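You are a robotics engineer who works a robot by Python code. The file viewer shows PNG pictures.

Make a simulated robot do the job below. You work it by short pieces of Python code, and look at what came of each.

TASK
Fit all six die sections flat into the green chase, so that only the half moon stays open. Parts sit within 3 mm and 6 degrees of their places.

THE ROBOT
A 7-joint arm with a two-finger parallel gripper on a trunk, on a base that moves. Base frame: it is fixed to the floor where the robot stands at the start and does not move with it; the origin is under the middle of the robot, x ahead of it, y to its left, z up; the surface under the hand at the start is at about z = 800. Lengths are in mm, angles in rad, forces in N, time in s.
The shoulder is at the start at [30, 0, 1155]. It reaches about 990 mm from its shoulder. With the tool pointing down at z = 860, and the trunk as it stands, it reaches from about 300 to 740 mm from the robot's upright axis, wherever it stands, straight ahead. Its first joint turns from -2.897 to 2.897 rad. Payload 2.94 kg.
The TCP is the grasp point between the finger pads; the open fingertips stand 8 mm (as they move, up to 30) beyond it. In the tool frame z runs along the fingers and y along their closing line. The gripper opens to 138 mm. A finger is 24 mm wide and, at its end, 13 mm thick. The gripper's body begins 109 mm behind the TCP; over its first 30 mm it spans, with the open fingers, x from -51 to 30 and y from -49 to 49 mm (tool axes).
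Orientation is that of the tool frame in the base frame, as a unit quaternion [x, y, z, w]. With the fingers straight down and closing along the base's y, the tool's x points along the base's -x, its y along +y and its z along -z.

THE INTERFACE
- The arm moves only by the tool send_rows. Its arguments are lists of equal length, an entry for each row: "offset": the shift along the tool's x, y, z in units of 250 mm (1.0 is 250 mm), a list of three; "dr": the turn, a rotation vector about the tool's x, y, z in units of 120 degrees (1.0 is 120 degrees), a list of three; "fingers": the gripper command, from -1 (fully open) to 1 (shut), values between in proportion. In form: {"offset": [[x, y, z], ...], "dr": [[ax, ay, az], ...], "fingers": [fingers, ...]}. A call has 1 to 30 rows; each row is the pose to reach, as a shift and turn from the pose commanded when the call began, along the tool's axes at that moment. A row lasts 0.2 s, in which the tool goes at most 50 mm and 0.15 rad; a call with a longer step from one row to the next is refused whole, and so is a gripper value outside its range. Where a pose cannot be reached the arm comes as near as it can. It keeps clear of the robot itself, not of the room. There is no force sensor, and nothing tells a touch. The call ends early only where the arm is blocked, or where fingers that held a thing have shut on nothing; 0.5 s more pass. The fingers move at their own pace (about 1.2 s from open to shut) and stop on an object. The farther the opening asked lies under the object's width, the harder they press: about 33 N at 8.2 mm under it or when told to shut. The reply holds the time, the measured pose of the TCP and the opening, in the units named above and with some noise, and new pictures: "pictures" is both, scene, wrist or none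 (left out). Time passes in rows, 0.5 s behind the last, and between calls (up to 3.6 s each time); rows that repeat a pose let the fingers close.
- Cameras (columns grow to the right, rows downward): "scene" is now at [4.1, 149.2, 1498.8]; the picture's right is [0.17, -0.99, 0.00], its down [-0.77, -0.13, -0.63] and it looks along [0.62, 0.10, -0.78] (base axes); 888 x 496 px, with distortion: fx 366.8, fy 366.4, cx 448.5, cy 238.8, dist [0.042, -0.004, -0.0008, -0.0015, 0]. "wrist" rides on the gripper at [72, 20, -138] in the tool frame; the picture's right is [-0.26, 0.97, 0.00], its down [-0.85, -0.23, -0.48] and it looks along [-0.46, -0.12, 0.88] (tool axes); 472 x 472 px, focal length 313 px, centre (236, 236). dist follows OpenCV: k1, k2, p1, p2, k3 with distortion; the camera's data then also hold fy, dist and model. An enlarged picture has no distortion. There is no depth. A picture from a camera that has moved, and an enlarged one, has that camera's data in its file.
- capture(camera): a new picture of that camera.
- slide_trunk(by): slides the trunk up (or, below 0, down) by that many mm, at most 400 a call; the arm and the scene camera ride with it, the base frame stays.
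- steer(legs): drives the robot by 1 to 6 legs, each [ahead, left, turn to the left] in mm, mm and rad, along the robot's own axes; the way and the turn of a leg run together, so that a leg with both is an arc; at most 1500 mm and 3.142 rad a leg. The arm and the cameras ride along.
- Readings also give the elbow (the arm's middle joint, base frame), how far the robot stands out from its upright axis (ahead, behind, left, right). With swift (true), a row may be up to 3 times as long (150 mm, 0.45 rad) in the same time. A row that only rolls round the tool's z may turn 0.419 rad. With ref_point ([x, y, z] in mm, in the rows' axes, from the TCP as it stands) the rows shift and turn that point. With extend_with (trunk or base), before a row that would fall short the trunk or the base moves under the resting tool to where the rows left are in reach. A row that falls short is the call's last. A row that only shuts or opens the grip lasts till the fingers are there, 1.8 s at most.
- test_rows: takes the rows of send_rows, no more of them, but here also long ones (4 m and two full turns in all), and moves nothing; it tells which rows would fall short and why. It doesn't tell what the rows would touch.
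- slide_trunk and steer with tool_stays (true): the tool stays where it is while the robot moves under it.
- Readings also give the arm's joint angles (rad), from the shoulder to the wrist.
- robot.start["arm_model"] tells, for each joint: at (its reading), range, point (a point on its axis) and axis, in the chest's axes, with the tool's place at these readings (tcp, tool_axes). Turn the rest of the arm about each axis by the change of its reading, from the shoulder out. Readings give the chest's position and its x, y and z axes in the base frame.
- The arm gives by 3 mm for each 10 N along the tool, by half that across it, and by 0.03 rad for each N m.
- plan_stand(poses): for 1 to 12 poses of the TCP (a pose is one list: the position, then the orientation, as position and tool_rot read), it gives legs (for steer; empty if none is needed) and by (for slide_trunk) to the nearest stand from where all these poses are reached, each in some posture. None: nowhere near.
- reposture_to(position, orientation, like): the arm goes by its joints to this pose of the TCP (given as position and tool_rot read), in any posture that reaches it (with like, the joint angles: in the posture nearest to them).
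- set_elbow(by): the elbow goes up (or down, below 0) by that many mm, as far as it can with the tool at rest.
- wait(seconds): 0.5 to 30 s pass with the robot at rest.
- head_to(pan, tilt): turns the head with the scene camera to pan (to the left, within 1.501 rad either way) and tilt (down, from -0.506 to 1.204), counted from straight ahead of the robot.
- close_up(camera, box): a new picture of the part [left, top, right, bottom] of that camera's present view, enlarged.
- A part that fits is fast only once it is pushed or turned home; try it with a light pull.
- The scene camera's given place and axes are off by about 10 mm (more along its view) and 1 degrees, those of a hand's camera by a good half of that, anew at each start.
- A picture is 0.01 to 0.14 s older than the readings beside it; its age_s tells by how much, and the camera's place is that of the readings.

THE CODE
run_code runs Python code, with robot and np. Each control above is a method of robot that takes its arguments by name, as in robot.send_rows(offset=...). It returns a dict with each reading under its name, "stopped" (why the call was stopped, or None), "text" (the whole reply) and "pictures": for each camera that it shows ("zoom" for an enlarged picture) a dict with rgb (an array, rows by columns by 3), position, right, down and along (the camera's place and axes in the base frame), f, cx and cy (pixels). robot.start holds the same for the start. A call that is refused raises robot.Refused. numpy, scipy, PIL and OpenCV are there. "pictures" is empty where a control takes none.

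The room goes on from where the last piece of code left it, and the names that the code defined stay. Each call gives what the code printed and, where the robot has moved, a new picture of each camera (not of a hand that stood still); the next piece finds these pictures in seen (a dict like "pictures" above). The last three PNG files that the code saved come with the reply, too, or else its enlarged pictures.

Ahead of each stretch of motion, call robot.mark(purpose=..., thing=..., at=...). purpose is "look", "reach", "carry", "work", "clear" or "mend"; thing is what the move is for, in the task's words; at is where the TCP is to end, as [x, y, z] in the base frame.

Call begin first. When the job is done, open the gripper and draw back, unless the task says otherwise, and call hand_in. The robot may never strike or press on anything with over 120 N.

Request:
begin()

```text
The code runs in /workdir/runs/start0.
clock: 0.0
position: [344.4, 263.3, 1098.3]
tool_rot: [0.0, 1.0, 0.0, 0.0]
finger_gap: 137.6
joint angles: [-0.902, 0.147, -0.229, 1.923, 0.038, 1.075, 0.66]
elbow: [88.0, 64.8, 1504.4]
trunk travel left (down, up): [-375.0, 78.0]
robot x, y, heading: [-2.3, -2.1, -0.001]
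stands out: [395.0, 283.0, 355.0, 283.0]
chest position: [1.3, -0.2, 1155.7]
chest axes: [[1.0, 0.0, 0.0], [0.0, 1.0, 0.0], [0.0, 0.0, 1.0]]
head pan, tilt: [0.168, 0.894]
at 0 s; pictures: scene, wrist
```

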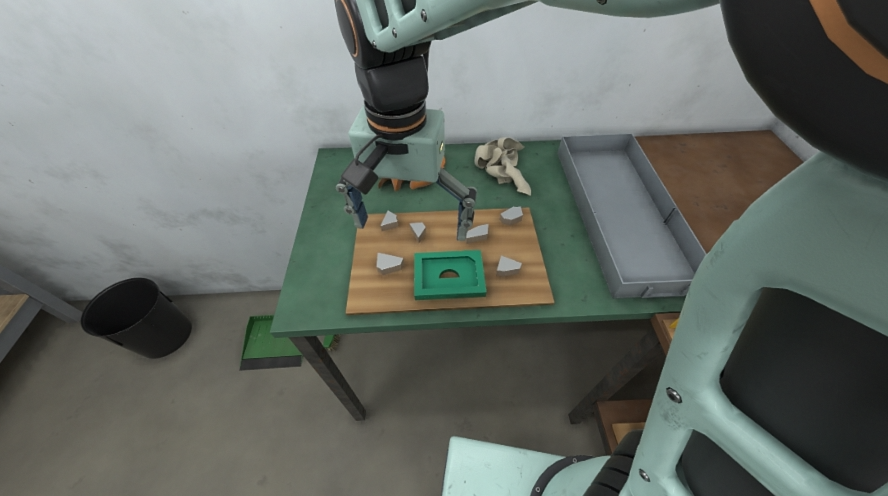

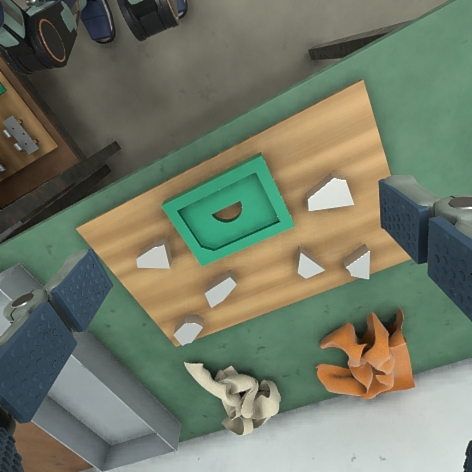

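```python
import json
from PIL import Image
print({k:v for k,v in robot.start.items() if k not in('pictures','text')})
for k,p in robot.start['pictures'].items():
    print(k,{a:b for a,b in p.items() if a!='rgb'},p['rgb'].shape)
z1=robot.close_up(camera='scene',box=[360,190,540,320])
print({a:b for a,b in z1['pictures']['zoom'].items() if a!='rgb'},z1['pictures']['zoom']['rgb'].shape)
z2=robot.close_up(camera='wrist',box=[120,110,390,380])
print({a:b for a,b in z2['pictures']['zoom'].items() if a!='rgb'},z2['pictures']['zoom']['rgb'].shape)
z3=robot.close_up(camera='wrist',box=[155,135,305,285])
```

```text
{'stopped': None, 'clock': 0.0, 'position': [344.4, 263.3, 1098.3], 'tool_rot': [0.0, 1.0, 0.0, 0.0], 'finger_gap': 137.6, 'joint angles': [-0.902, 0.147, -0.229, 1.923, 0.038, 1.075, 0.66], 'elbow': [88.0, 64.8, 1504.4], 'trunk travel left (down, up)': [-375.0, 78.0], 'robot x, y, heading': [-2.3, -2.1, -0.001], 'stands out': [395.0, 283.0, 355.0, 283.0], 'chest position': [1.3, -0.2, 1155.7], 'chest axes': [[1.0, 0.0, 0.0], [0.0, 1.0, 0.0], [0.0, 0.0, 1.0]], 'head pan, tilt': [0.168, 0.894], 'arm_model': {'at': [-0.90303, 0.14731, -0.22811, 1.9237, 0.03787, 1.0746, 0.65939], 'range': [[-2.86234, 2.86234], [-1.46608, 2.05949], [-2.56563, 2.56563], [0.03491, 2.56563], [-2.86234, 2.86234], [-2.00713, 2.00713], [-3.00197, 3.00197]], 'point': [[30.0, 0.0, -140.0], [30.0, 0.0, 0.0], [39.8, 12.5, 106.8], [89.2, 62.6, 351.2], [179.1, 133.9, 327.9], [344.5, 262.2, 214.6], [344.5, 262.2, 144.6]], 'axis': [[0.0, 0.0, -1.0], [-0.7853, 0.6192, 0.0], [0.0909, 0.1153, 0.9892], [-0.6265, 0.7787, -0.0332], [0.695, 0.5388, -0.4761], [-0.6126, 0.7904, 0.0001], [-0.0001, 0.0001, -1.0]], 'slides': [False, False, False, False, False, False, False], 'tcp': [344.5, 262.2, -57.4], 'tool_axes':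 [[-1.0, 0.0, 0.0001], [0.0, 1.0, 0.0001], [-0.0001, 0.0001, -1.0]]}}
scene {'position': array([   4.1,  149.2, 1498.8]), 'right': array([ 0.1662, -0.9861,  0.    ]), 'down': array([-0.7685, -0.1295, -0.6266]), 'along': array([ 0.6179,  0.1041, -0.7794]), 'f': 366.8, 'cx': 448.5, 'cy': 238.8, 'fy': 366.4, 'dist': array([ 0.042 , -0.004 , -0.0008, -0.0015,  0.    ]), 'model': 'radial', 'age_s': 0.106} (496, 888, 3)
wrist {'position': array([ 272.1,  281.5, 1236. ]), 'right': array([ 2.631e-01,  9.648e-01, -1.000e-04]), 'down': array([ 0.8486, -0.2314,  0.4757]), 'along': array([ 0.4589, -0.1252, -0.8795]), 'f': 312.7, 'cx': 236.0, 'cy': 236.0, 'age_s': 0.132} (472, 472, 3)
{'position': array([   4.1,  149.2, 1498.8]), 'right': array([ 0.1662, -0.9861,  0.    ]), 'down': array([-0.7685, -0.1295, -0.6266]), 'along': array([ 0.6179,  0.1041, -0.7794]), 'f': 1406.5, 'cx': 437.8, 'cy': 186.9, 'age_s': 0.106} (498, 888, 3)
{'position': array([ 272.1,  281.5, 1236. ]), 'right': array([ 2.631e-01,  9.648e-01, -1.000e-04]), 'down': array([ 0.8486, -0.2314,  0.4757]), 'along': array([ 0.4589, -0.1252, -0.8795]), 'f': 546.6, 'cx': 202.8, 'cy': 220.3, 'age_s': 0.132} (472, 472, 3)
at 0 s; pictures: 002_zoom.png, 003_zoom.png, 004_zoom.png
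```

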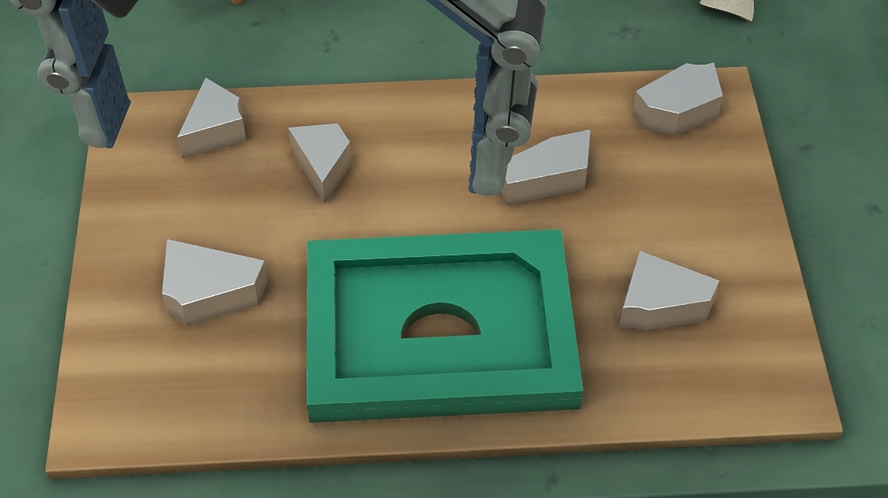

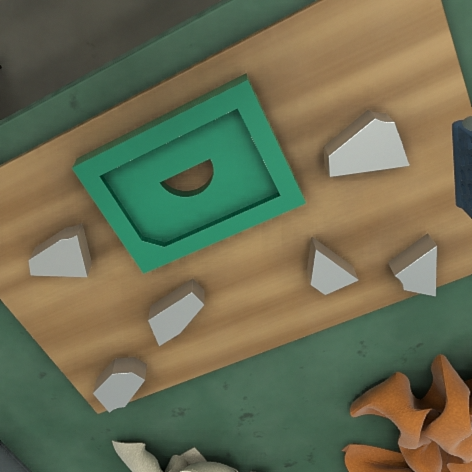

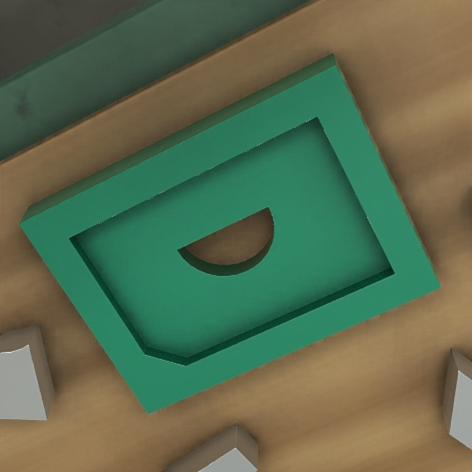

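```python
import cv2, pickle
S0=robot.start['pictures']['scene']; W0=robot.start['pictures']['wrist']
wc={'A':(331,194),'B':(311,263),'C':(357,262),'D':(154,255),'E':(221,289),'F':(188,330)}
sc={'A':(389,263),'B':(418,231),'C':(389,220),'D':(509,266),'E':(477,234),'F':(512,216)}
ZW={};ZS={}
for k,(u,v) in wc.items():
    ZW[k]=robot.close_up(camera='wrist',box=[u-35,v-35,u+35,v+35])['pictures']['zoom']
for k,(u,v) in sc.items():
    ZS[k]=robot.close_up(camera='scene',box=[u-45,v-25,u+45,v+25])['pictures']['zoom']
print(ZW['A']['rgb'].shape,ZS['A']['rgb'].shape,ZW['A']['f'],ZS['A']['f'])
ks=list(wc)
im=np.vstack([np.hstack([ZW[k]['rgb'] for k in ks[:3]]),np.hstack([ZW[k]['rgb'] for k in ks[3:]])])
Image.fromarray(im).save('w.png')
im=np.vstack([np.hstack([ZS[k]['rgb'][:,200:688] for k in ks[:3]]),np.hstack([ZS[k]['rgb'][:,200:688] for k in ks[3:]])])
Image.fromarray(im).save('s.png')
```

```text
(472, 472, 3) (498, 888, 3) 2108.5 3636.5
at 0 s; pictures: w.png, s.png
```

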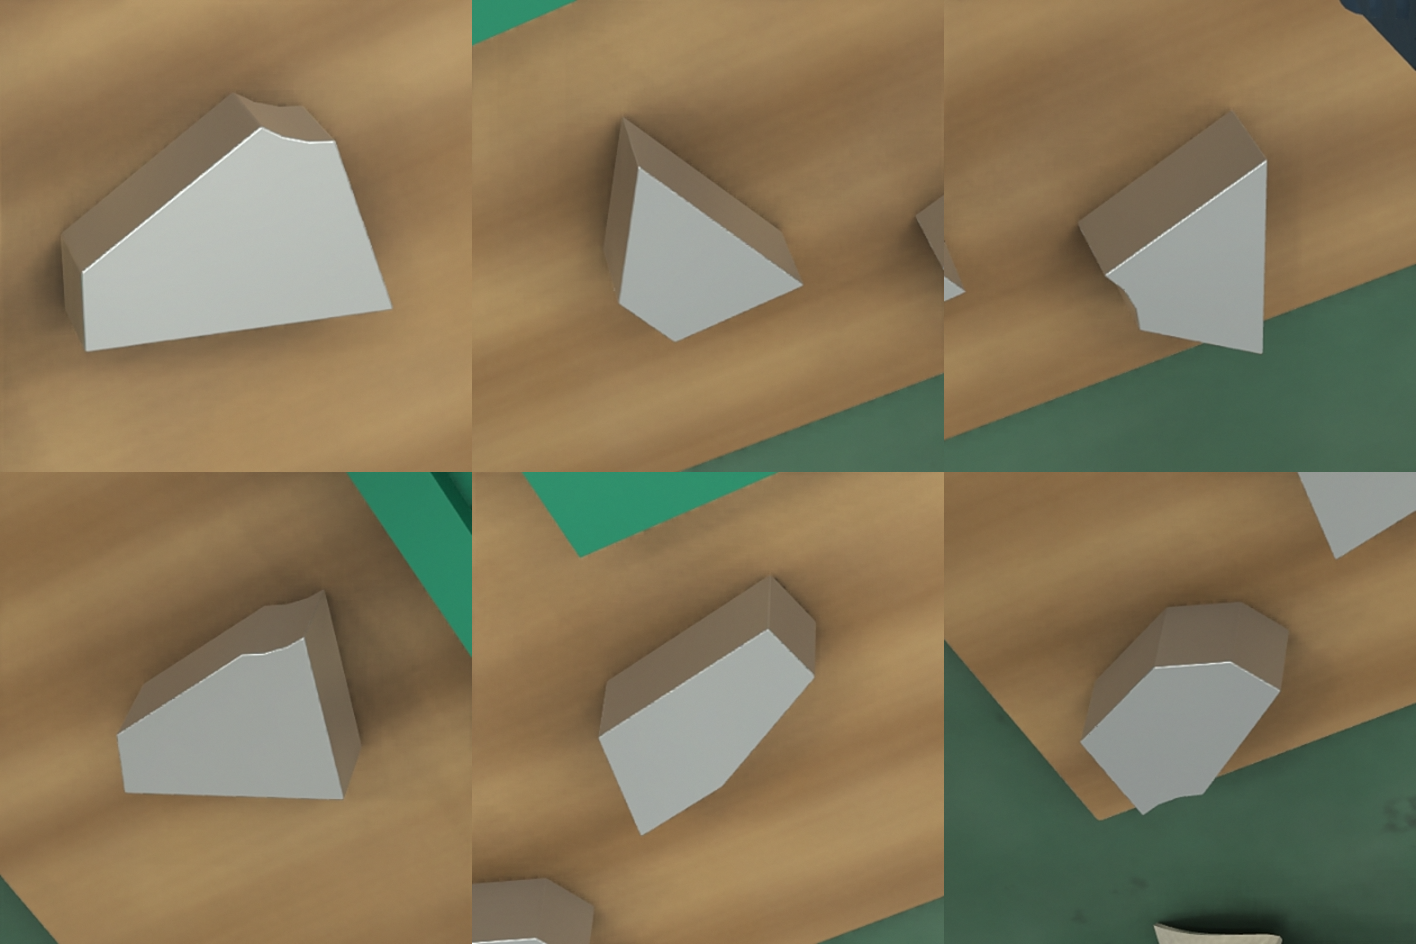

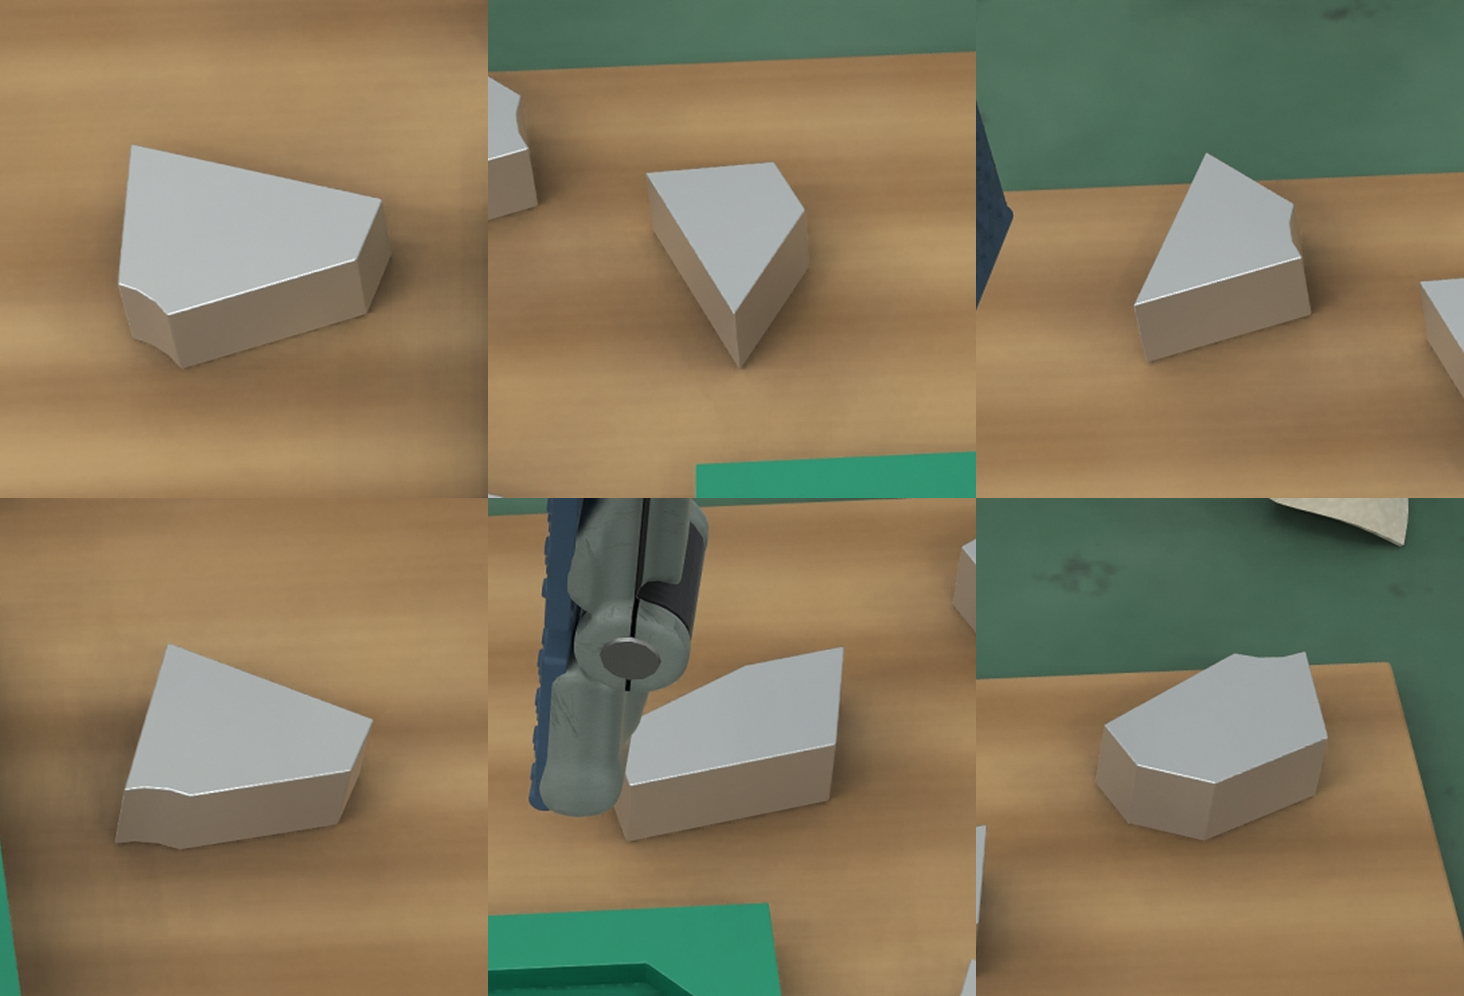

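```python
ZS['K']=robot.close_up(camera='scene',box=[398,246,504,305])['pictures']['zoom']
Image.fromarray(ZS['K']['rgb']).resize((1776,996),Image.BICUBIC).save('s.png')
bx=[(160,145),(225,145),(160,200),(225,200)]
for i,(u,v) in enumerate(bx):
    ZW['K%d'%i]=robot.close_up(camera='wrist',box=[u,v,u+72,v+72])['pictures']['zoom']
im=np.vstack([np.hstack([ZW['K0']['rgb'],ZW['K1']['rgb']]),np.hstack([ZW['K2']['rgb'],ZW['K3']['rgb']])])
Image.fromarray(im).save('w.png')
for k in ZW: print(k,{a:b for a,b in ZW[k].items() if a!='rgb'})
```

```text
A {'position': array([ 272.1,  281.5, 1236. ]), 'right': array([ 2.631e-01,  9.648e-01, -1.000e-04]), 'down': array([ 0.8486, -0.2314,  0.4757]), 'along': array([ 0.4589, -0.1252, -0.8795]), 'f': 2108.5, 'cx': -404.6, 'cy': 519.2, 'age_s': 0.132}
B {'position': array([ 272.1,  281.5, 1236. ]), 'right': array([ 2.631e-01,  9.648e-01, -1.000e-04]), 'down': array([ 0.8486, -0.2314,  0.4757]), 'along': array([ 0.4589, -0.1252, -0.8795]), 'f': 2108.5, 'cx': -269.7, 'cy': 53.9, 'age_s': 0.132}
C {'position': array([ 272.1,  281.5, 1236. ]), 'right': array([ 2.631e-01,  9.648e-01, -1.000e-04]), 'down': array([ 0.8486, -0.2314,  0.4757]), 'along': array([ 0.4589, -0.1252, -0.8795]), 'f': 2108.5, 'cx': -579.9, 'cy': 60.7, 'age_s': 0.132}
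D {'position': array([ 272.1,  281.5, 1236. ]), 'right': array([ 2.631e-01,  9.648e-01, -1.000e-04]), 'down': array([ 0.8486, -0.2314,  0.4757]), 'along': array([ 0.4589, -0.1252, -0.8795]), 'f': 2108.5, 'cx': 788.9, 'cy': 107.9, 'age_s': 0.132}
E {'position': array([ 272.1,  281.5, 1236. ]), 'right': array([ 2.631e-01,  9.648e-01, -1.000e-04]), 'down': array([ 0.8486, -0.2314,  0.4757]), 'along': array([ 0.4589, -0.1252, -0.8795]), 'f': 2108.5, 'cx': 337.1, 'cy': -121.4, 'age_s': 0.132}
F {'position': array([ 272.1,  281.5, 1236. ]), 'right': array([ 2.631e-01,  9.648e-01, -1.000e-04]), 'down': array([ 0.8486, -0.2314,  0.4757]), 'along': array([ 0.4589, -0.1252, -0.8795]), 'f': 2108.5, 'cx': 559.7, 'cy': -397.8, 'age_s': 0.132}
K0 {'position': array([ 272.1,  281.5, 1236. ]), 'right': array([ 2.631e-01,  9.648e-01, -1.000e-04]), 'down': array([ 0.8486, -0.2314,  0.4757]), 'along': array([ 0.4589, -0.1252, -0.8795]), 'f': 2049.9, 'cx': 498.2, 'cy': 596.6, 'age_s': 0.132}
K1 {'position': array([ 272.1,  281.5, 1236. ]), 'right': array([ 2.631e-01,  9.648e-01, -1.000e-04]), 'down': array([ 0.8486, -0.2314,  0.4757]), 'along': array([ 0.4589, -0.1252, -0.8795]), 'f': 2049.9, 'cx': 72.1, 'cy': 596.6, 'age_s': 0.132}
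K2 {'position': array([ 272.1,  281.5, 1236. ]), 'right': array([ 2.631e-01,  9.648e-01, -1.000e-04]), 'down': array([ 0.8486, -0.2314,  0.4757]), 'along': array([ 0.4589, -0.1252, -0.8795]), 'f': 2049.9, 'cx': 498.2, 'cy': 236.0, 'age_s': 0.132}
K3 {'position': array([ 272.1,  281.5, 1236. ]), 'right': array([ 2.631e-01,  9.648e-01, -1.000e-04]), 'down': array([ 0.8486, -0.2314,  0.4757]), 'along': array([ 0.4589, -0.1252, -0.8795]), 'f': 2049.9, 'cx': 72.1, 'cy': 236.0, 'age_s': 0.132}
at 0 s; pictures: s.png, w.png
```

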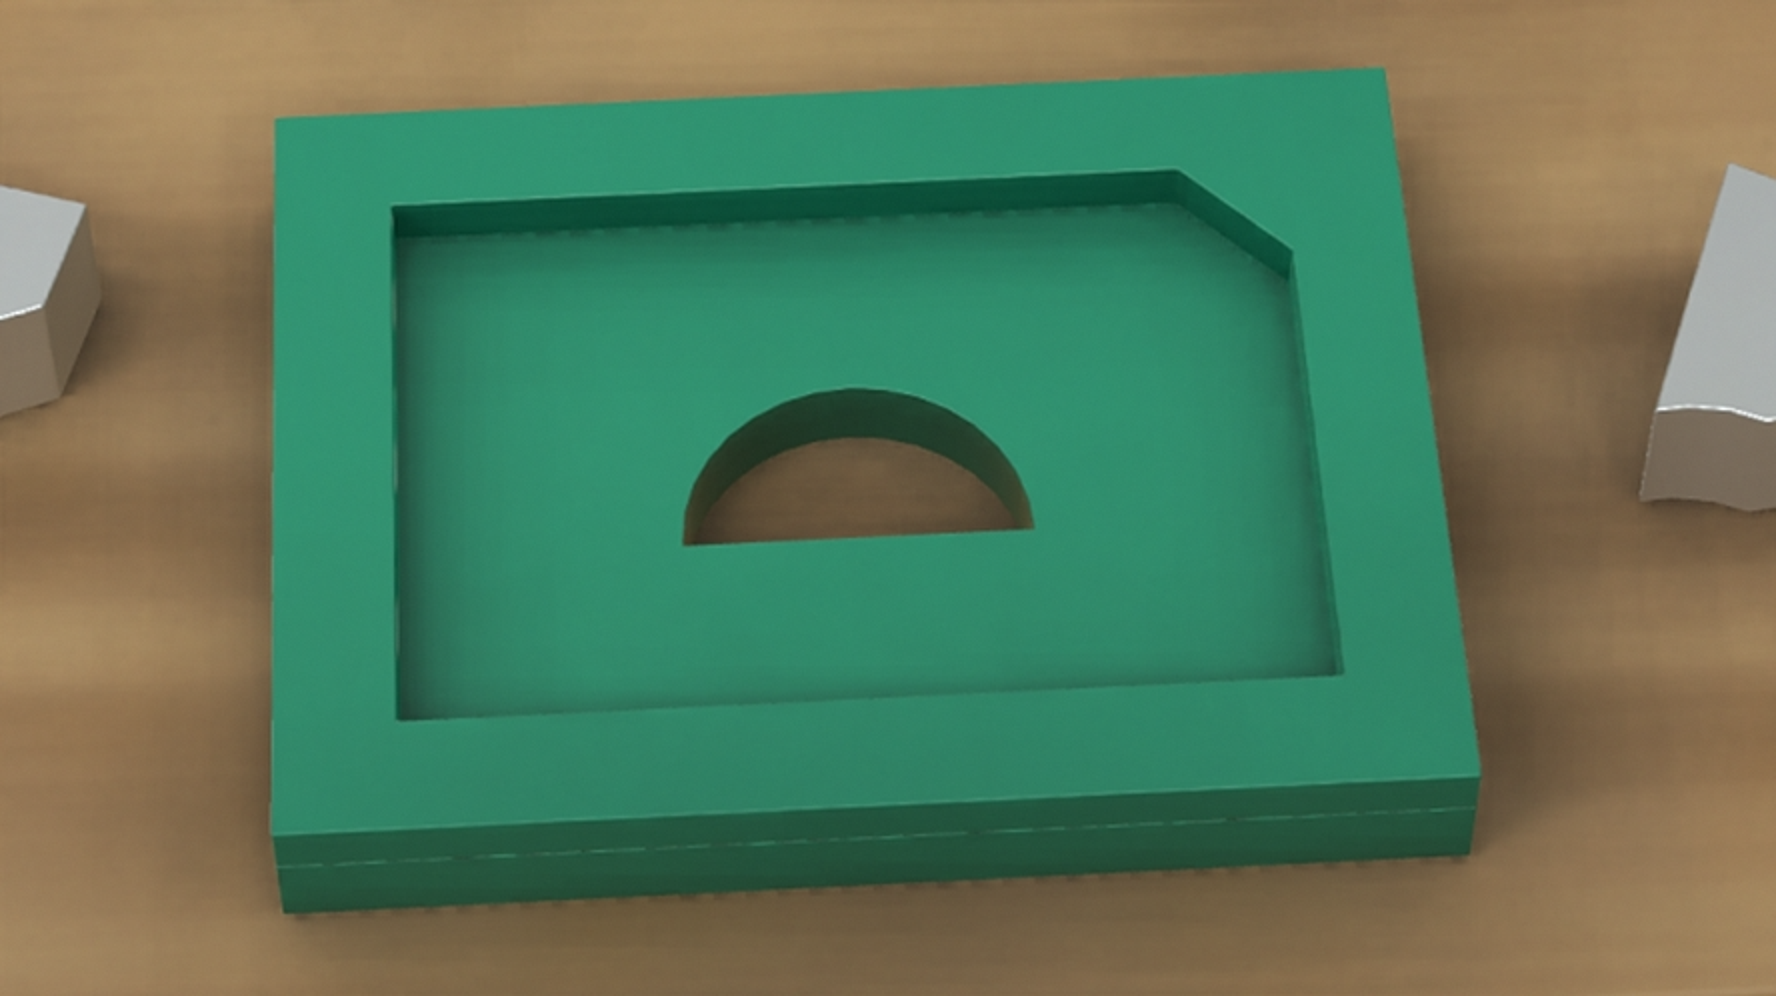

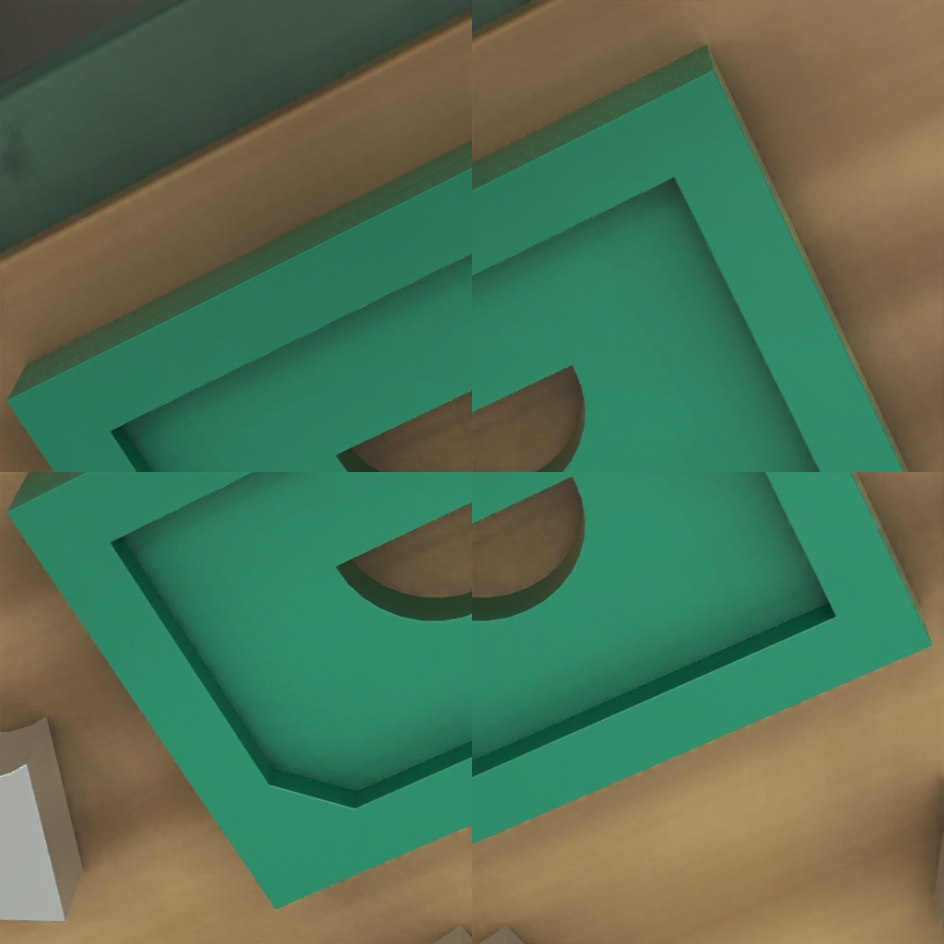

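```python
from scipy.optimize import least_squares
from scipy.spatial.transform import Rotation as Rot
def Rc(p):
    R=np.array([p['right'],p['down'],p['along']]).T
    U,_,V=np.linalg.svd(R);return U@V
def nrm(p,u,v): return np.array([(u-p['cx'])/p['f'],(v-p['cy'])/p['f']])
wo={'A':(0,0),'B':(472,0),'C':(944,0),'D':(0,472),'E':(472,472),'F':(944,472)}
so={'A':(-200,0),'B':(288,0),'C':(776,0),'D':(-200,498),'E':(288,498),'F':(776,498)}
wt={'A':[(262,127),(334,141),(392,308),(86,351),(83,271)],'B':[(639,166),(802,285),(675,341),(619,303)],'C':[(1267,159),(1262,353),(1140,329),(1106,274)],
'D':[(304,637),(343,798),(125,792),(118,735),(242,655)],'E':[(768,629),(814,676),(721,787),(641,835),(599,738)],'F':[(1155,667),(1230,661),(1280,690),(1203,794),(1143,814),(1081,742)]}
st={'A':[(168,314),(119,284),(132,145),(382,199),(356,260)],'B':[(735,312),(647,174),(773,162),(804,210)],'C':[(1135,305),(1206,153),(1293,204),(1301,257)],
'D':[(126,789),(168,644),(373,719),(350,770),(191,795)],'E':[(631,784),None,(745,666),(843,647),(835,744)],'F':[(1215,782),(1137,765),(1105,725),(1235,654),(1305,652),(1327,738)]}
wb={('A',0):(235,93),('A',1):(303,105),('A',4):(61,235),('B',0):(624,116),('C',0):(1231,110),('C',3):(1078,222),('D',0):(324,590),('E',0):(771,574)}
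sb={('A',0):(182,368),('A',1):(132,337),('A',4):(366,314),('B',0):(740,368),('C',0):(1148,362),('C',3):(1310,314),('D',0):(116,843),('E',0):(628,841),('E',4):(829,800)}
obs=[] # (cam, ptname, level, normalized, f)
for k in wt:
    for i,q in enumerate(wt[k]): obs.append(('w',k+str(i),'t',nrm(ZW[k],q[0]-wo[k][0]+.5,q[1]-wo[k][1]+.5),ZW[k]['f']))
    for i,q in enumerate(st[k]):
        if q: obs.append(('s',k+str(i),'t',nrm(ZS[k],q[0]-so[k][0]+.5,q[1]-so[k][1]+.5),ZS[k]['f']))
for (k,i),q in wb.items(): obs.append(('w',k+str(i),'b',nrm(ZW[k],q[0]-wo[k][0]+.5,q[1]-wo[k][1]+.5),ZW[k]['f']))
for (k,i),q in sb.items(): obs.append(('s',k+str(i),'b',nrm(ZS[k],q[0]-so[k][0]+.5,q[1]-so[k][1]+.5),ZS[k]['f']))
for n,l,q in [('oNL','r',(272,834)),('oNR','r',(1481,775)),('oFR','r',(1385,68)),('oFL','r',(276,119)),('iNL','r',(397,720)),('iNR','r',(1343,673)),('iCR','r',(1293,250)),('iCF','r',(1178,169)),('iFL','r',(391,206)),('mL','f',(683,546)),('mR','f',(1034,528)),('oNL','b',(284,913)),('oNR','b',(1470,853)),('iCF','f',(1176,203)),('oNL','f',(277,867)),('oNR','f',(1476,807))]:
    obs.append(('s',n,l,nrm(ZS['K'],q[0]/2+.25,q[1]/2+.25),ZS['K']['f']))
ko={0:(0,0),1:(472,0),2:(0,472),3:(472,472)}
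for n,l,j,q in [('oNL','r',1,(713,70)),('oNL','b',1,(708,45)),('iNL','r',1,(675,178)),('mL','f',1,(573,365)),('oNR','r',0,(8,400)),('iNR','r',0,(110,431)),('mR','f',0,(336,455)),('iCR','r',2,(269,783)),('iCF','r',2,(355,807)),('oFR','r',2,(276,909)),('iFL','r',3,(836,616)),('oFL','r',3,(931,645))]:
    p=ZW['K%d'%j];obs.append(('w',n,l,nrm(p,q[0]-ko[j][0]+.5,q[1]-ko[j][1]+.5),p['f']))
cams={'w':(W0['position'],Rc(W0)),'s':(S0['position'],Rc(S0))}
def hit(C,R,n,z):
    d=R@np.array([n[0],n[1],1]);return C+d*(z-C[2])/d[2]
names=sorted({o[1] for o in obs});lv=['b','t','f','r'];z0={'b':810,'t':835,'f':822,'r':830}
P0={}
for o in obs: P0[o[1]]=hit(*cams[o[0]],o[3],z0[o[2]])[:2]
def unpack(x):
    c={'w':(cams['w'][0]+x[0:3],Rot.from_rotvec(x[3:6]).as_matrix()@cams['w'][1]),'s':(cams['s'][0]+x[6:9],Rot.from_rotvec(x[9:12]).as_matrix()@cams['s'][1])}
    return c,dict(zip(lv,x[12:16])),dict(zip(names,x[16:].reshape(-1,2)))
def res(x):
    c,z,P=unpack(x);r=[]
    for cam,n,l,q,f in obs:
        C,R=c[cam];d=R.T@(np.r_[P[n],z[l]]-C);r+=list((d[:2]/d[2]-q)*f)
    return np.r_[r,x[0:3]/3.5,x[3:6]/0.006,x[6:9]/7,x[9:12]/0.011]
x0=np.r_[np.zeros(12),[z0[l] for l in lv],np.concatenate([P0[n] for n in names])]
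sol=least_squares(res,x0,x_scale='jac')
c,Z,P=unpack(sol.x)
print(np.round(sol.x[:12],4),Z,np.sqrt(np.mean(sol.fun[:-12]**2)),np.abs(sol.fun).max())
cov=np.linalg.inv(sol.jac.T@sol.jac);print(np.sqrt(np.diag(cov))[:20].round(3))
poly={k:np.array([P[k+str(i)] for i in range(len(wt[k]))]) for k in wt}
poly['K']=np.array([P[n] for n in['iNL','iNR','iCR','iCF','iFL']]);poly['O']=np.array([P[n] for n in['oNL','oNR','oFR','oFL']])
def desc(p):
    e=np.roll(p,-1,0)-p;L=np.linalg.norm(e,axis=1);a=np.degrees(np.arctan2(e[:,1],e[:,0]))
    ang=180-np.abs((a-np.roll(a,1)+180)%360-180)
    print(' pts',p.round(1).tolist(),'\n len',L.round(1),'dir',a.round(1),'ang',ang.round(1))
for k in poly: print(k);desc(poly[k])
print(P['mL'],P['mR'])
```

```text
[-1.3325e+00 -7.5300e-01 -1.6420e+00 -9.4000e-03 -1.3000e-03  3.1000e-03
  5.3298e+00  3.0119e+00  6.5684e+00  4.6000e-03  1.0000e-04 -1.0200e-02] {'b': np.float64(831.9862176241321), 't': np.float64(852.9153471808626), 'f': np.float64(843.4649629384812), 'r': np.float64(851.1220850071737)} 0.4591366490241065 1.8491270085229286
[3.303e+00 3.189e+00 3.312e+00 2.000e-03 3.000e-03 5.000e-03 5.250e+00
 3.966e+00 5.343e+00 2.000e-03 3.000e-03 5.000e-03 9.542e+00 9.152e+00
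 9.324e+00 9.180e+00 5.261e+00 4.095e+00 5.363e+00 4.247e+00]
A
 pts [[422.3, 365.4], [428.3, 378.2], [465.3, 385.6], [459.3, 326.7], [442.5, 328.5]] 
 len [14.1 37.7 59.2 16.9 42.1] dir [ 64.6  11.3 -95.9 173.9 118.7] ang [125.9 126.8  72.8  89.8 124.8]
B
 pts [[521.0, 305.9], [559.9, 335.3], [568.0, 306.2], [554.5, 295.9]] 
 len [48.8 30.2 17.  35. ] dir [  37.   -74.4 -142.7  163.3] ang [ 53.7  68.5 111.7 126.1]
C
 pts [[542.5, 401.0], [593.2, 396.9], [579.9, 371.5], [563.3, 365.6]] 
 len [50.9 28.7 17.6 41. ] dir [  -4.5 -117.8 -160.3  120.6] ang [ 54.9  66.8 137.4 100.9]
D
 pts [[458.3, 121.4], [498.6, 114.9], [485.0, 69.3], [470.8, 73.8], [459.0, 107.3]] 
 len [40.8 47.6 14.9 35.6 14.1] dir [  -9.2 -106.6  162.3  109.4   92.7] ang [ 78.2  82.6  88.9 127.1 163.2]
E
 pts [[536.7, 196.3], [551.8, 202.8], [577.2, 173.8], [586.5, 151.3], [556.3, 150.5]] 
 len [16.5 38.6 24.3 30.2 49.8] dir [  23.4  -48.9  -67.3 -178.4  113.2] ang [ 90.2 107.7 161.6  68.9 111.6]
F
 pts [[608.5, 98.2], [611.2, 116.9], [623.3, 125.6], [652.3, 95.5], [655.4, 78.3], [627.4, 72.0]] 
 len [18.8 14.9 41.8 17.4 28.8 32.3] dir [  81.8   35.7  -46.   -79.7 -167.3  125.7] ang [136.2 133.8  98.3 146.3  92.4 113. ]
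K
 pts [[390.1, 271.2], [414.5, 156.6], [477.2, 170.1], [487.9, 186.4], [466.4, 287.5]] 
 len [117.1  64.2  19.5 103.3  78. ] dir [ -78.    12.1   56.8  102.  -167.9] ang [ 90.1  89.9 135.3 134.8  89.9]
O
 pts [[371.9, 282.9], [402.7, 138.7], [508.9, 161.3], [478.0, 305.4]] 
 len [147.5 108.6 147.3 108.5] dir [ -77.9   12.   102.1 -168. ] ang [89.9 90.1 89.9 90.1]
[425.26732766 241.77769356] [434.64040254 197.9959876 ]
at 0 s; pictures: none, as the robot has not moved
```

```python
FW0=[robot.close_up(camera='wrist',box=b)['pictures']['zoom'] for b in ([20,235,130,345],[362,165,472,275])]
Image.fromarray(np.hstack([p['rgb'] for p in FW0])).resize((1888,944),Image.BICUBIC).save('w.png')
FS0=robot.close_up(camera='scene',box=[330,160,490,250])['pictures']['zoom']
Image.fromarray(FS0['rgb']).resize((1776,996),Image.BICUBIC).save('s.png')
r=robot.capture(camera='wrist');print(r['text']);print({a:b for a,b in r['pictures']['wrist'].items() if a!='rgb'})
try:
    import shapely;print(shapely.__version__)
except Exception as e: print(e)
try:
    import matplotlib;print(matplotlib.__version__)
except Exception as e: print(e)
```

```text
taken
{'position': array([ 272.1,  281.5, 1236. ]), 'right': array([ 2.631e-01,  9.648e-01, -1.000e-04]), 'down': array([ 0.8486, -0.2314,  0.4757]), 'along': array([ 0.4589, -0.1252, -0.8795]), 'f': 312.7, 'cx': 236.0, 'cy': 236.0, 'age_s': 0.132}
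No module named 'shapely'
No module named 'matplotlib'
at 0 s; pictures: w.png, s.png
```

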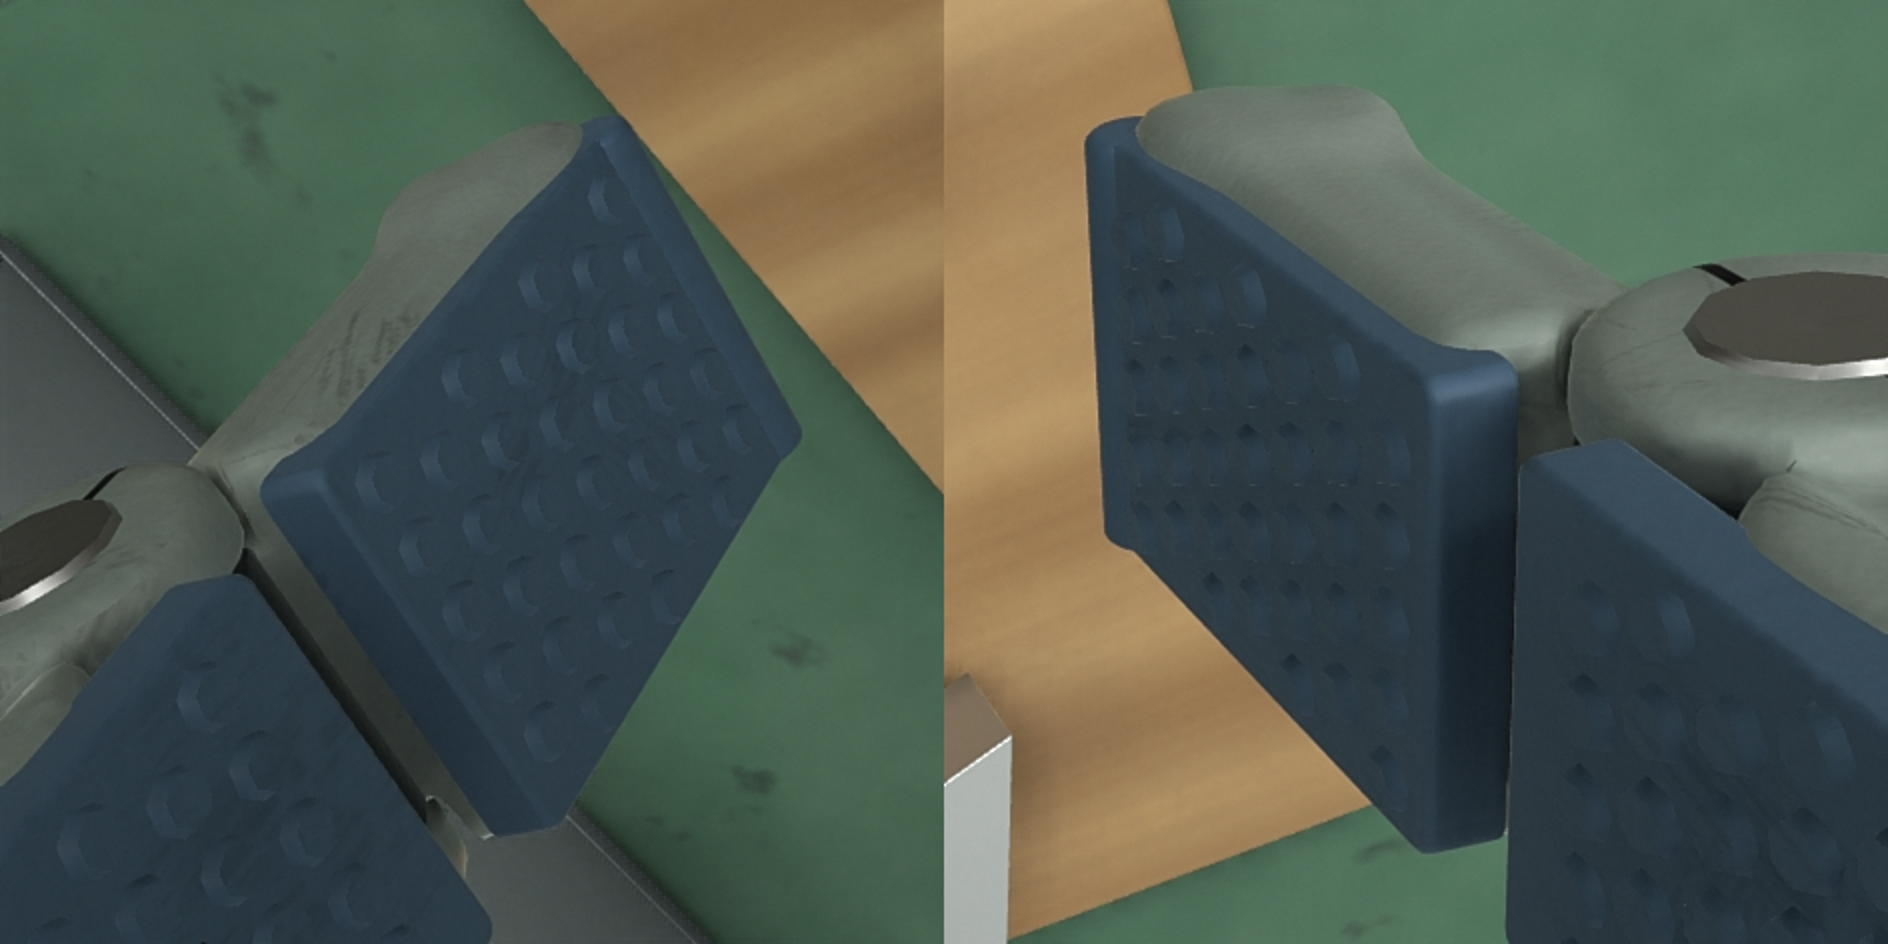

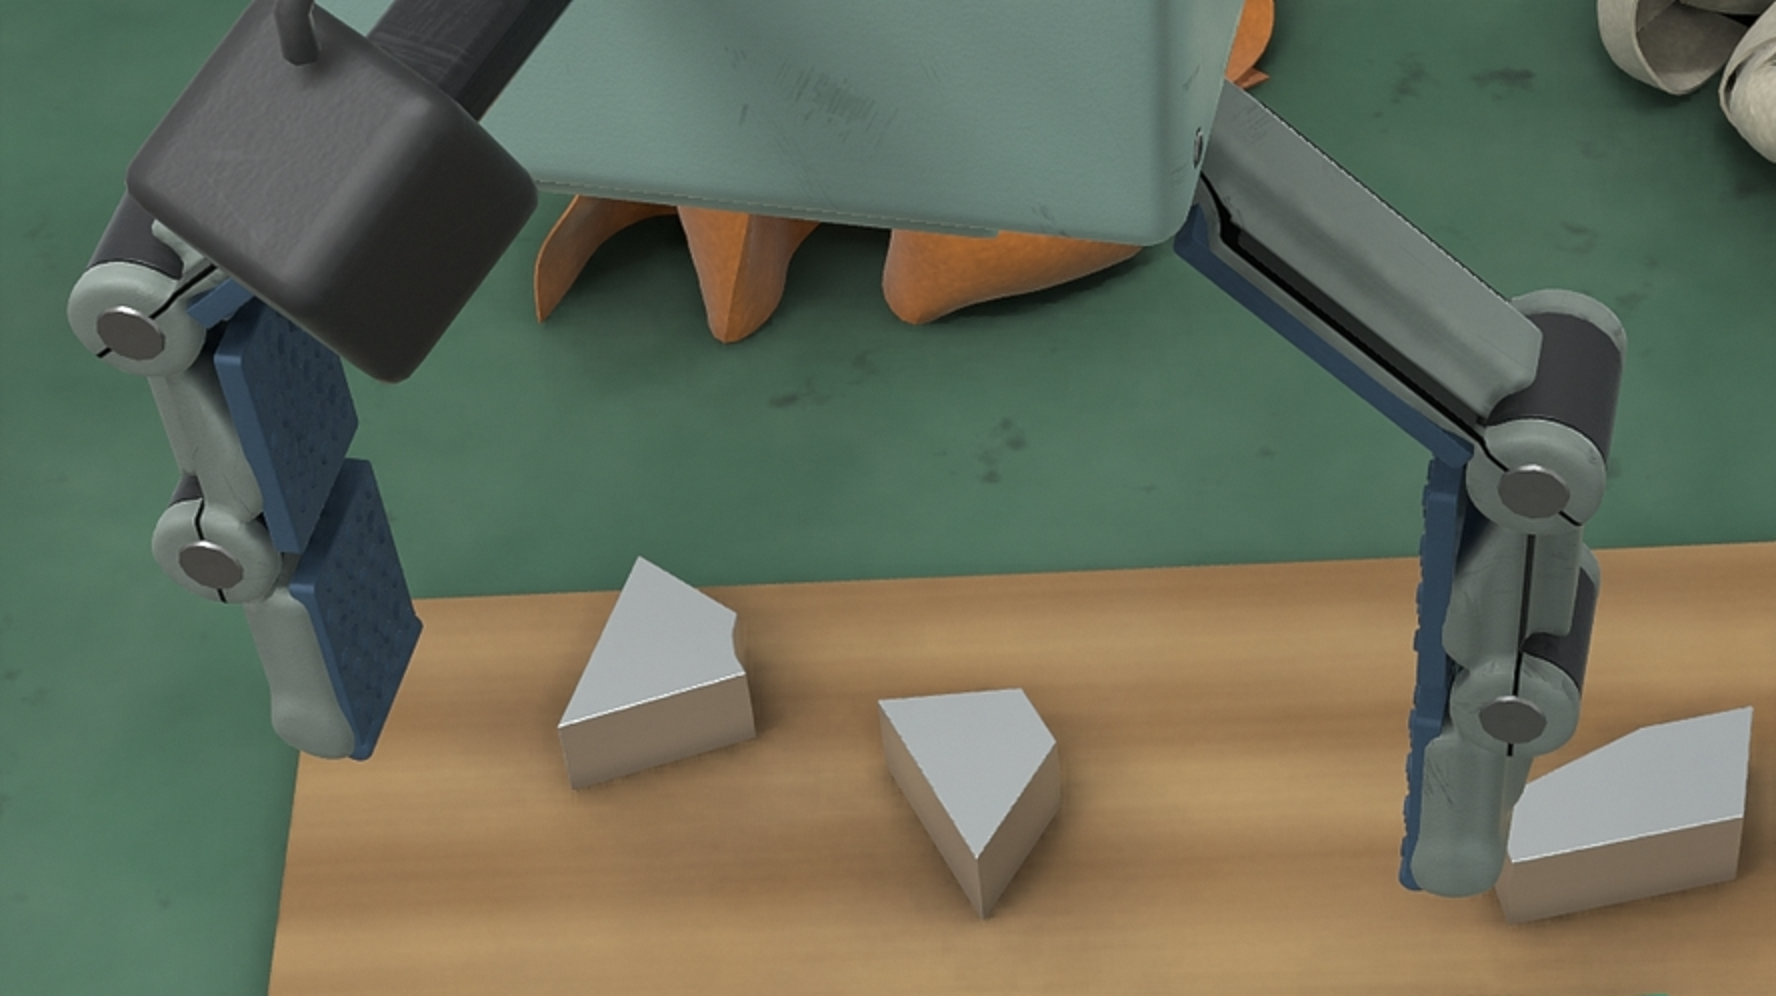

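```python
sol=least_squares(lambda x:np.r_[res(x),(x[12]-812)/0.1],sol.x,x_scale='jac')
c,Z,P=unpack(sol.x);print(np.round(sol.x[:12],4),Z)
poly={k:np.array([P[k+str(i)] for i in range(len(wt[k]))]) for k in wt}
poly['K']=np.array([P[n] for n in['iNL','iNR','iCR','iCF','iFL']]);poly['O']=np.array([P[n] for n in['oNL','oNR','oFR','oFL']])
for k in 'KO': desc(poly[k])
def R2(a): return np.array([[np.cos(a),-np.sin(a)],[np.sin(a),np.cos(a)]])
def T2(t,p): return np.asarray(p)@R2(t[2]).T+t[:2]
def inv2(t): return np.r_[-R2(-t[2])@t[:2],-t[2]]
def mul2(a,b): return np.r_[T2(a,b[:2]),a[2]+b[2]]
def cen(p):
    q=np.roll(p,-1,0);w=p[:,0]*q[:,1]-q[:,0]*p[:,1];return ((p+q)*w[:,None]).sum(0)/3/w.sum()
e=poly['O'][1]-poly['O'][0]+poly['O'][2]-poly['O'][3]
TK=np.r_[poly['O'].mean(0),np.arctan2(e[1],e[0])];print(TK)
Kl=T2(inv2(TK),poly['K']);print(Kl.round(2),T2(inv2(TK),[P['mL'],P['mR']]))
loc={k:poly[k]-cen(poly[k]) for k in 'ABCDEF'}
init={'A':(-43,7,107.9+78),'B':(16,-29,65+78),'C':(-12,27,-73.5+78),'D':(45,-12,-61.4+78),'E':(-30,-26,-11.2+78),'F':(32,22,156.3+78)}
seams=[(('F',2),('D',0)),(('D',3),('B',3)),(('B',1),('E',3)),(('E',1),('A',1)),(('A',4),('C',3)),(('C',1),('F',4))]
walls=[(('F',5),3),(('F',0),2),(('F',1),1),(('D',1),1),(('D',2),0),(('B',0),0),(('E',4),0),(('E',0),4),(('A',2),4),(('A',3),3),(('C',0),3)]
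def edge(p,i): return p[i],p[(i+1)%len(p)]
def ldist(ab,q):
    a,b=ab;d=(b-a)/np.linalg.norm(b-a);return d[0]*(q[1]-a[1])-d[1]*(q[0]-a[0])
def gaps(Q,Kl):
    s=[ldist(edge(Q[a],i),q) for (a,i),(b,j) in seams for q in edge(Q[b],j)]
    w=[ldist(edge(Kl,j),q) for (a,i),j in walls for q in edge(Q[a],i)]
    return np.array(s),np.array(w)
def lay(x): return {k:T2(x[3*i:3*i+3],loc[k]) for i,k in enumerate('ABCDEF')}
def r2(x):
    s,w=gaps(lay(x),Kl);return np.r_[s-x[18],w-x[19],(x[18]-x[19])*0.3]
s2=least_squares(r2,np.r_[np.concatenate([[*init[k][:2],np.radians(init[k][2])] for k in 'ABCDEF']),1,1])
print(s2.x[18:],s2.fun.round(2));Q=lay(s2.x)
for k in Q: print(k,Q[k].round(1).tolist(),cen(Q[k]).round(1),'at',cen(poly[k]).round(1))
def draw(Q,extra=[],fn='l.png'):
    im=np.full((960,1300,3),255,np.uint8)
    f=lambda p:np.int32(np.round(np.c_[650+8*p[:,0],480-8*p[:,1]]*16))
    cv2.polylines(im,[f(Kl)],True,(0,150,0),1,cv2.LINE_AA,4)
    a=np.linspace(0,np.pi,40);cv2.polylines(im,[f(np.c_[23.5*np.cos(a),-11.2+23.5*np.sin(a)])],True,(0,150,0),1,cv2.LINE_AA,4)
    for k in Q:
        cv2.polylines(im,[f(Q[k])],True,(0,0,0),1,cv2.LINE_AA,4);cc=f(cen(Q[k])[None])[0]//16;cv2.putText(im,k,tuple(map(int,cc)),0,1,(0,0,0),2);cv2.circle(im,tuple(map(int,cc)),3,(255,0,0),-1)
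    for p,col in extra: cv2.polylines(im,[f(p)],True,col,1,cv2.LINE_AA,4)
    Image.fromarray(im).save(fn)
draw(Q)
```

```text
[ 6.84800e-01  2.53100e-01 -5.89750e+00 -9.30000e-03 -1.00000e-03
  3.10000e-03 -2.73910e+00 -1.01240e+00  1.28413e+01  4.70000e-03
  3.00000e-04 -1.02000e-02] {'b': np.float64(812.0021936178347), 't': np.float64(833.7523951302937), 'f': np.float64(823.9522761278226), 'r': np.float64(831.9086657760138)}
 pts [[396.6, 271.8], [421.9, 152.9], [487.1, 166.9], [498.2, 183.8], [475.9, 288.8]] 
 len [121.6  66.7  20.3 107.3  81. ] dir [ -78.    12.1   56.8  102.  -167.9] ang [ 90.1  89.9 135.3 134.8  89.9]
 pts [[377.7, 284.0], [409.7, 134.3], [520.0, 157.7], [488.0, 307.4]] 
 len [153.2 112.7 153.  112.7] dir [ -77.9   12.   102.1 -168. ] ang [89.9 90.  89.9 90.1]
[448.86178291 220.86014771  -1.35997445]
[[-60.79 -40.4 ]
 [ 60.85 -40.55]
 [ 60.82  26.12]
 [ 46.53  40.52]
 [-60.8   40.62]] [[-23.28900551 -11.06888176]
 [ 23.22278475 -11.06910374]]
[1.05862907 0.64466165] [-0.06  0.06  0.02  0.03 -0.03  0.07 -0.14  0.05  0.06 -0.04 -0.01  0.02
 -0.12  0.15  0.13 -0.18 -0.05  0.09  0.11 -0.07 -0.12  0.09 -0.    0.05
 -0.1   0.    0.04  0.03  0.09 -0.1  -0.04 -0.05 -0.04  0.06  0.12]
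A [[-17.8, 4.1], [-22.7, -9.7], [-60.1, -21.4], [-60.3, 40.0], [-42.7, 40.0]] [-43.5   9. ] at [455.1 362.2]
B [[43.5, -39.9], [-7.1, -39.8], [4.4, -10.6], [22.1, -10.6]] [ 16.1 -27.6] at [561.9 314.7]
C [[-41.5, 40.0], [11.4, 39.9], [-0.4, 12.5], [-17.1, 5.0]] [-13.5  26.8] at [581.9 391.4]
D [[18.1, 3.8], [60.1, 9.5], [60.3, -40.0], [44.8, -39.8], [23.0, -10.0]] [ 44. -13.] at [487.4  92.7]
E [[-60.1, -39.8], [-60.1, -22.6], [-22.0, -10.5], [3.3, -10.8], [-8.4, -39.9]] [-28.7 -26.3] at [573.8 170.5]
F [[46.2, 39.7], [60.2, 26.1], [60.1, 10.6], [17.1, 4.7], [0.8, 12.6], [12.7, 40.0]] [31.3 22.5] at [646.2  90.3]
at 0 s; pictures: l.png
```

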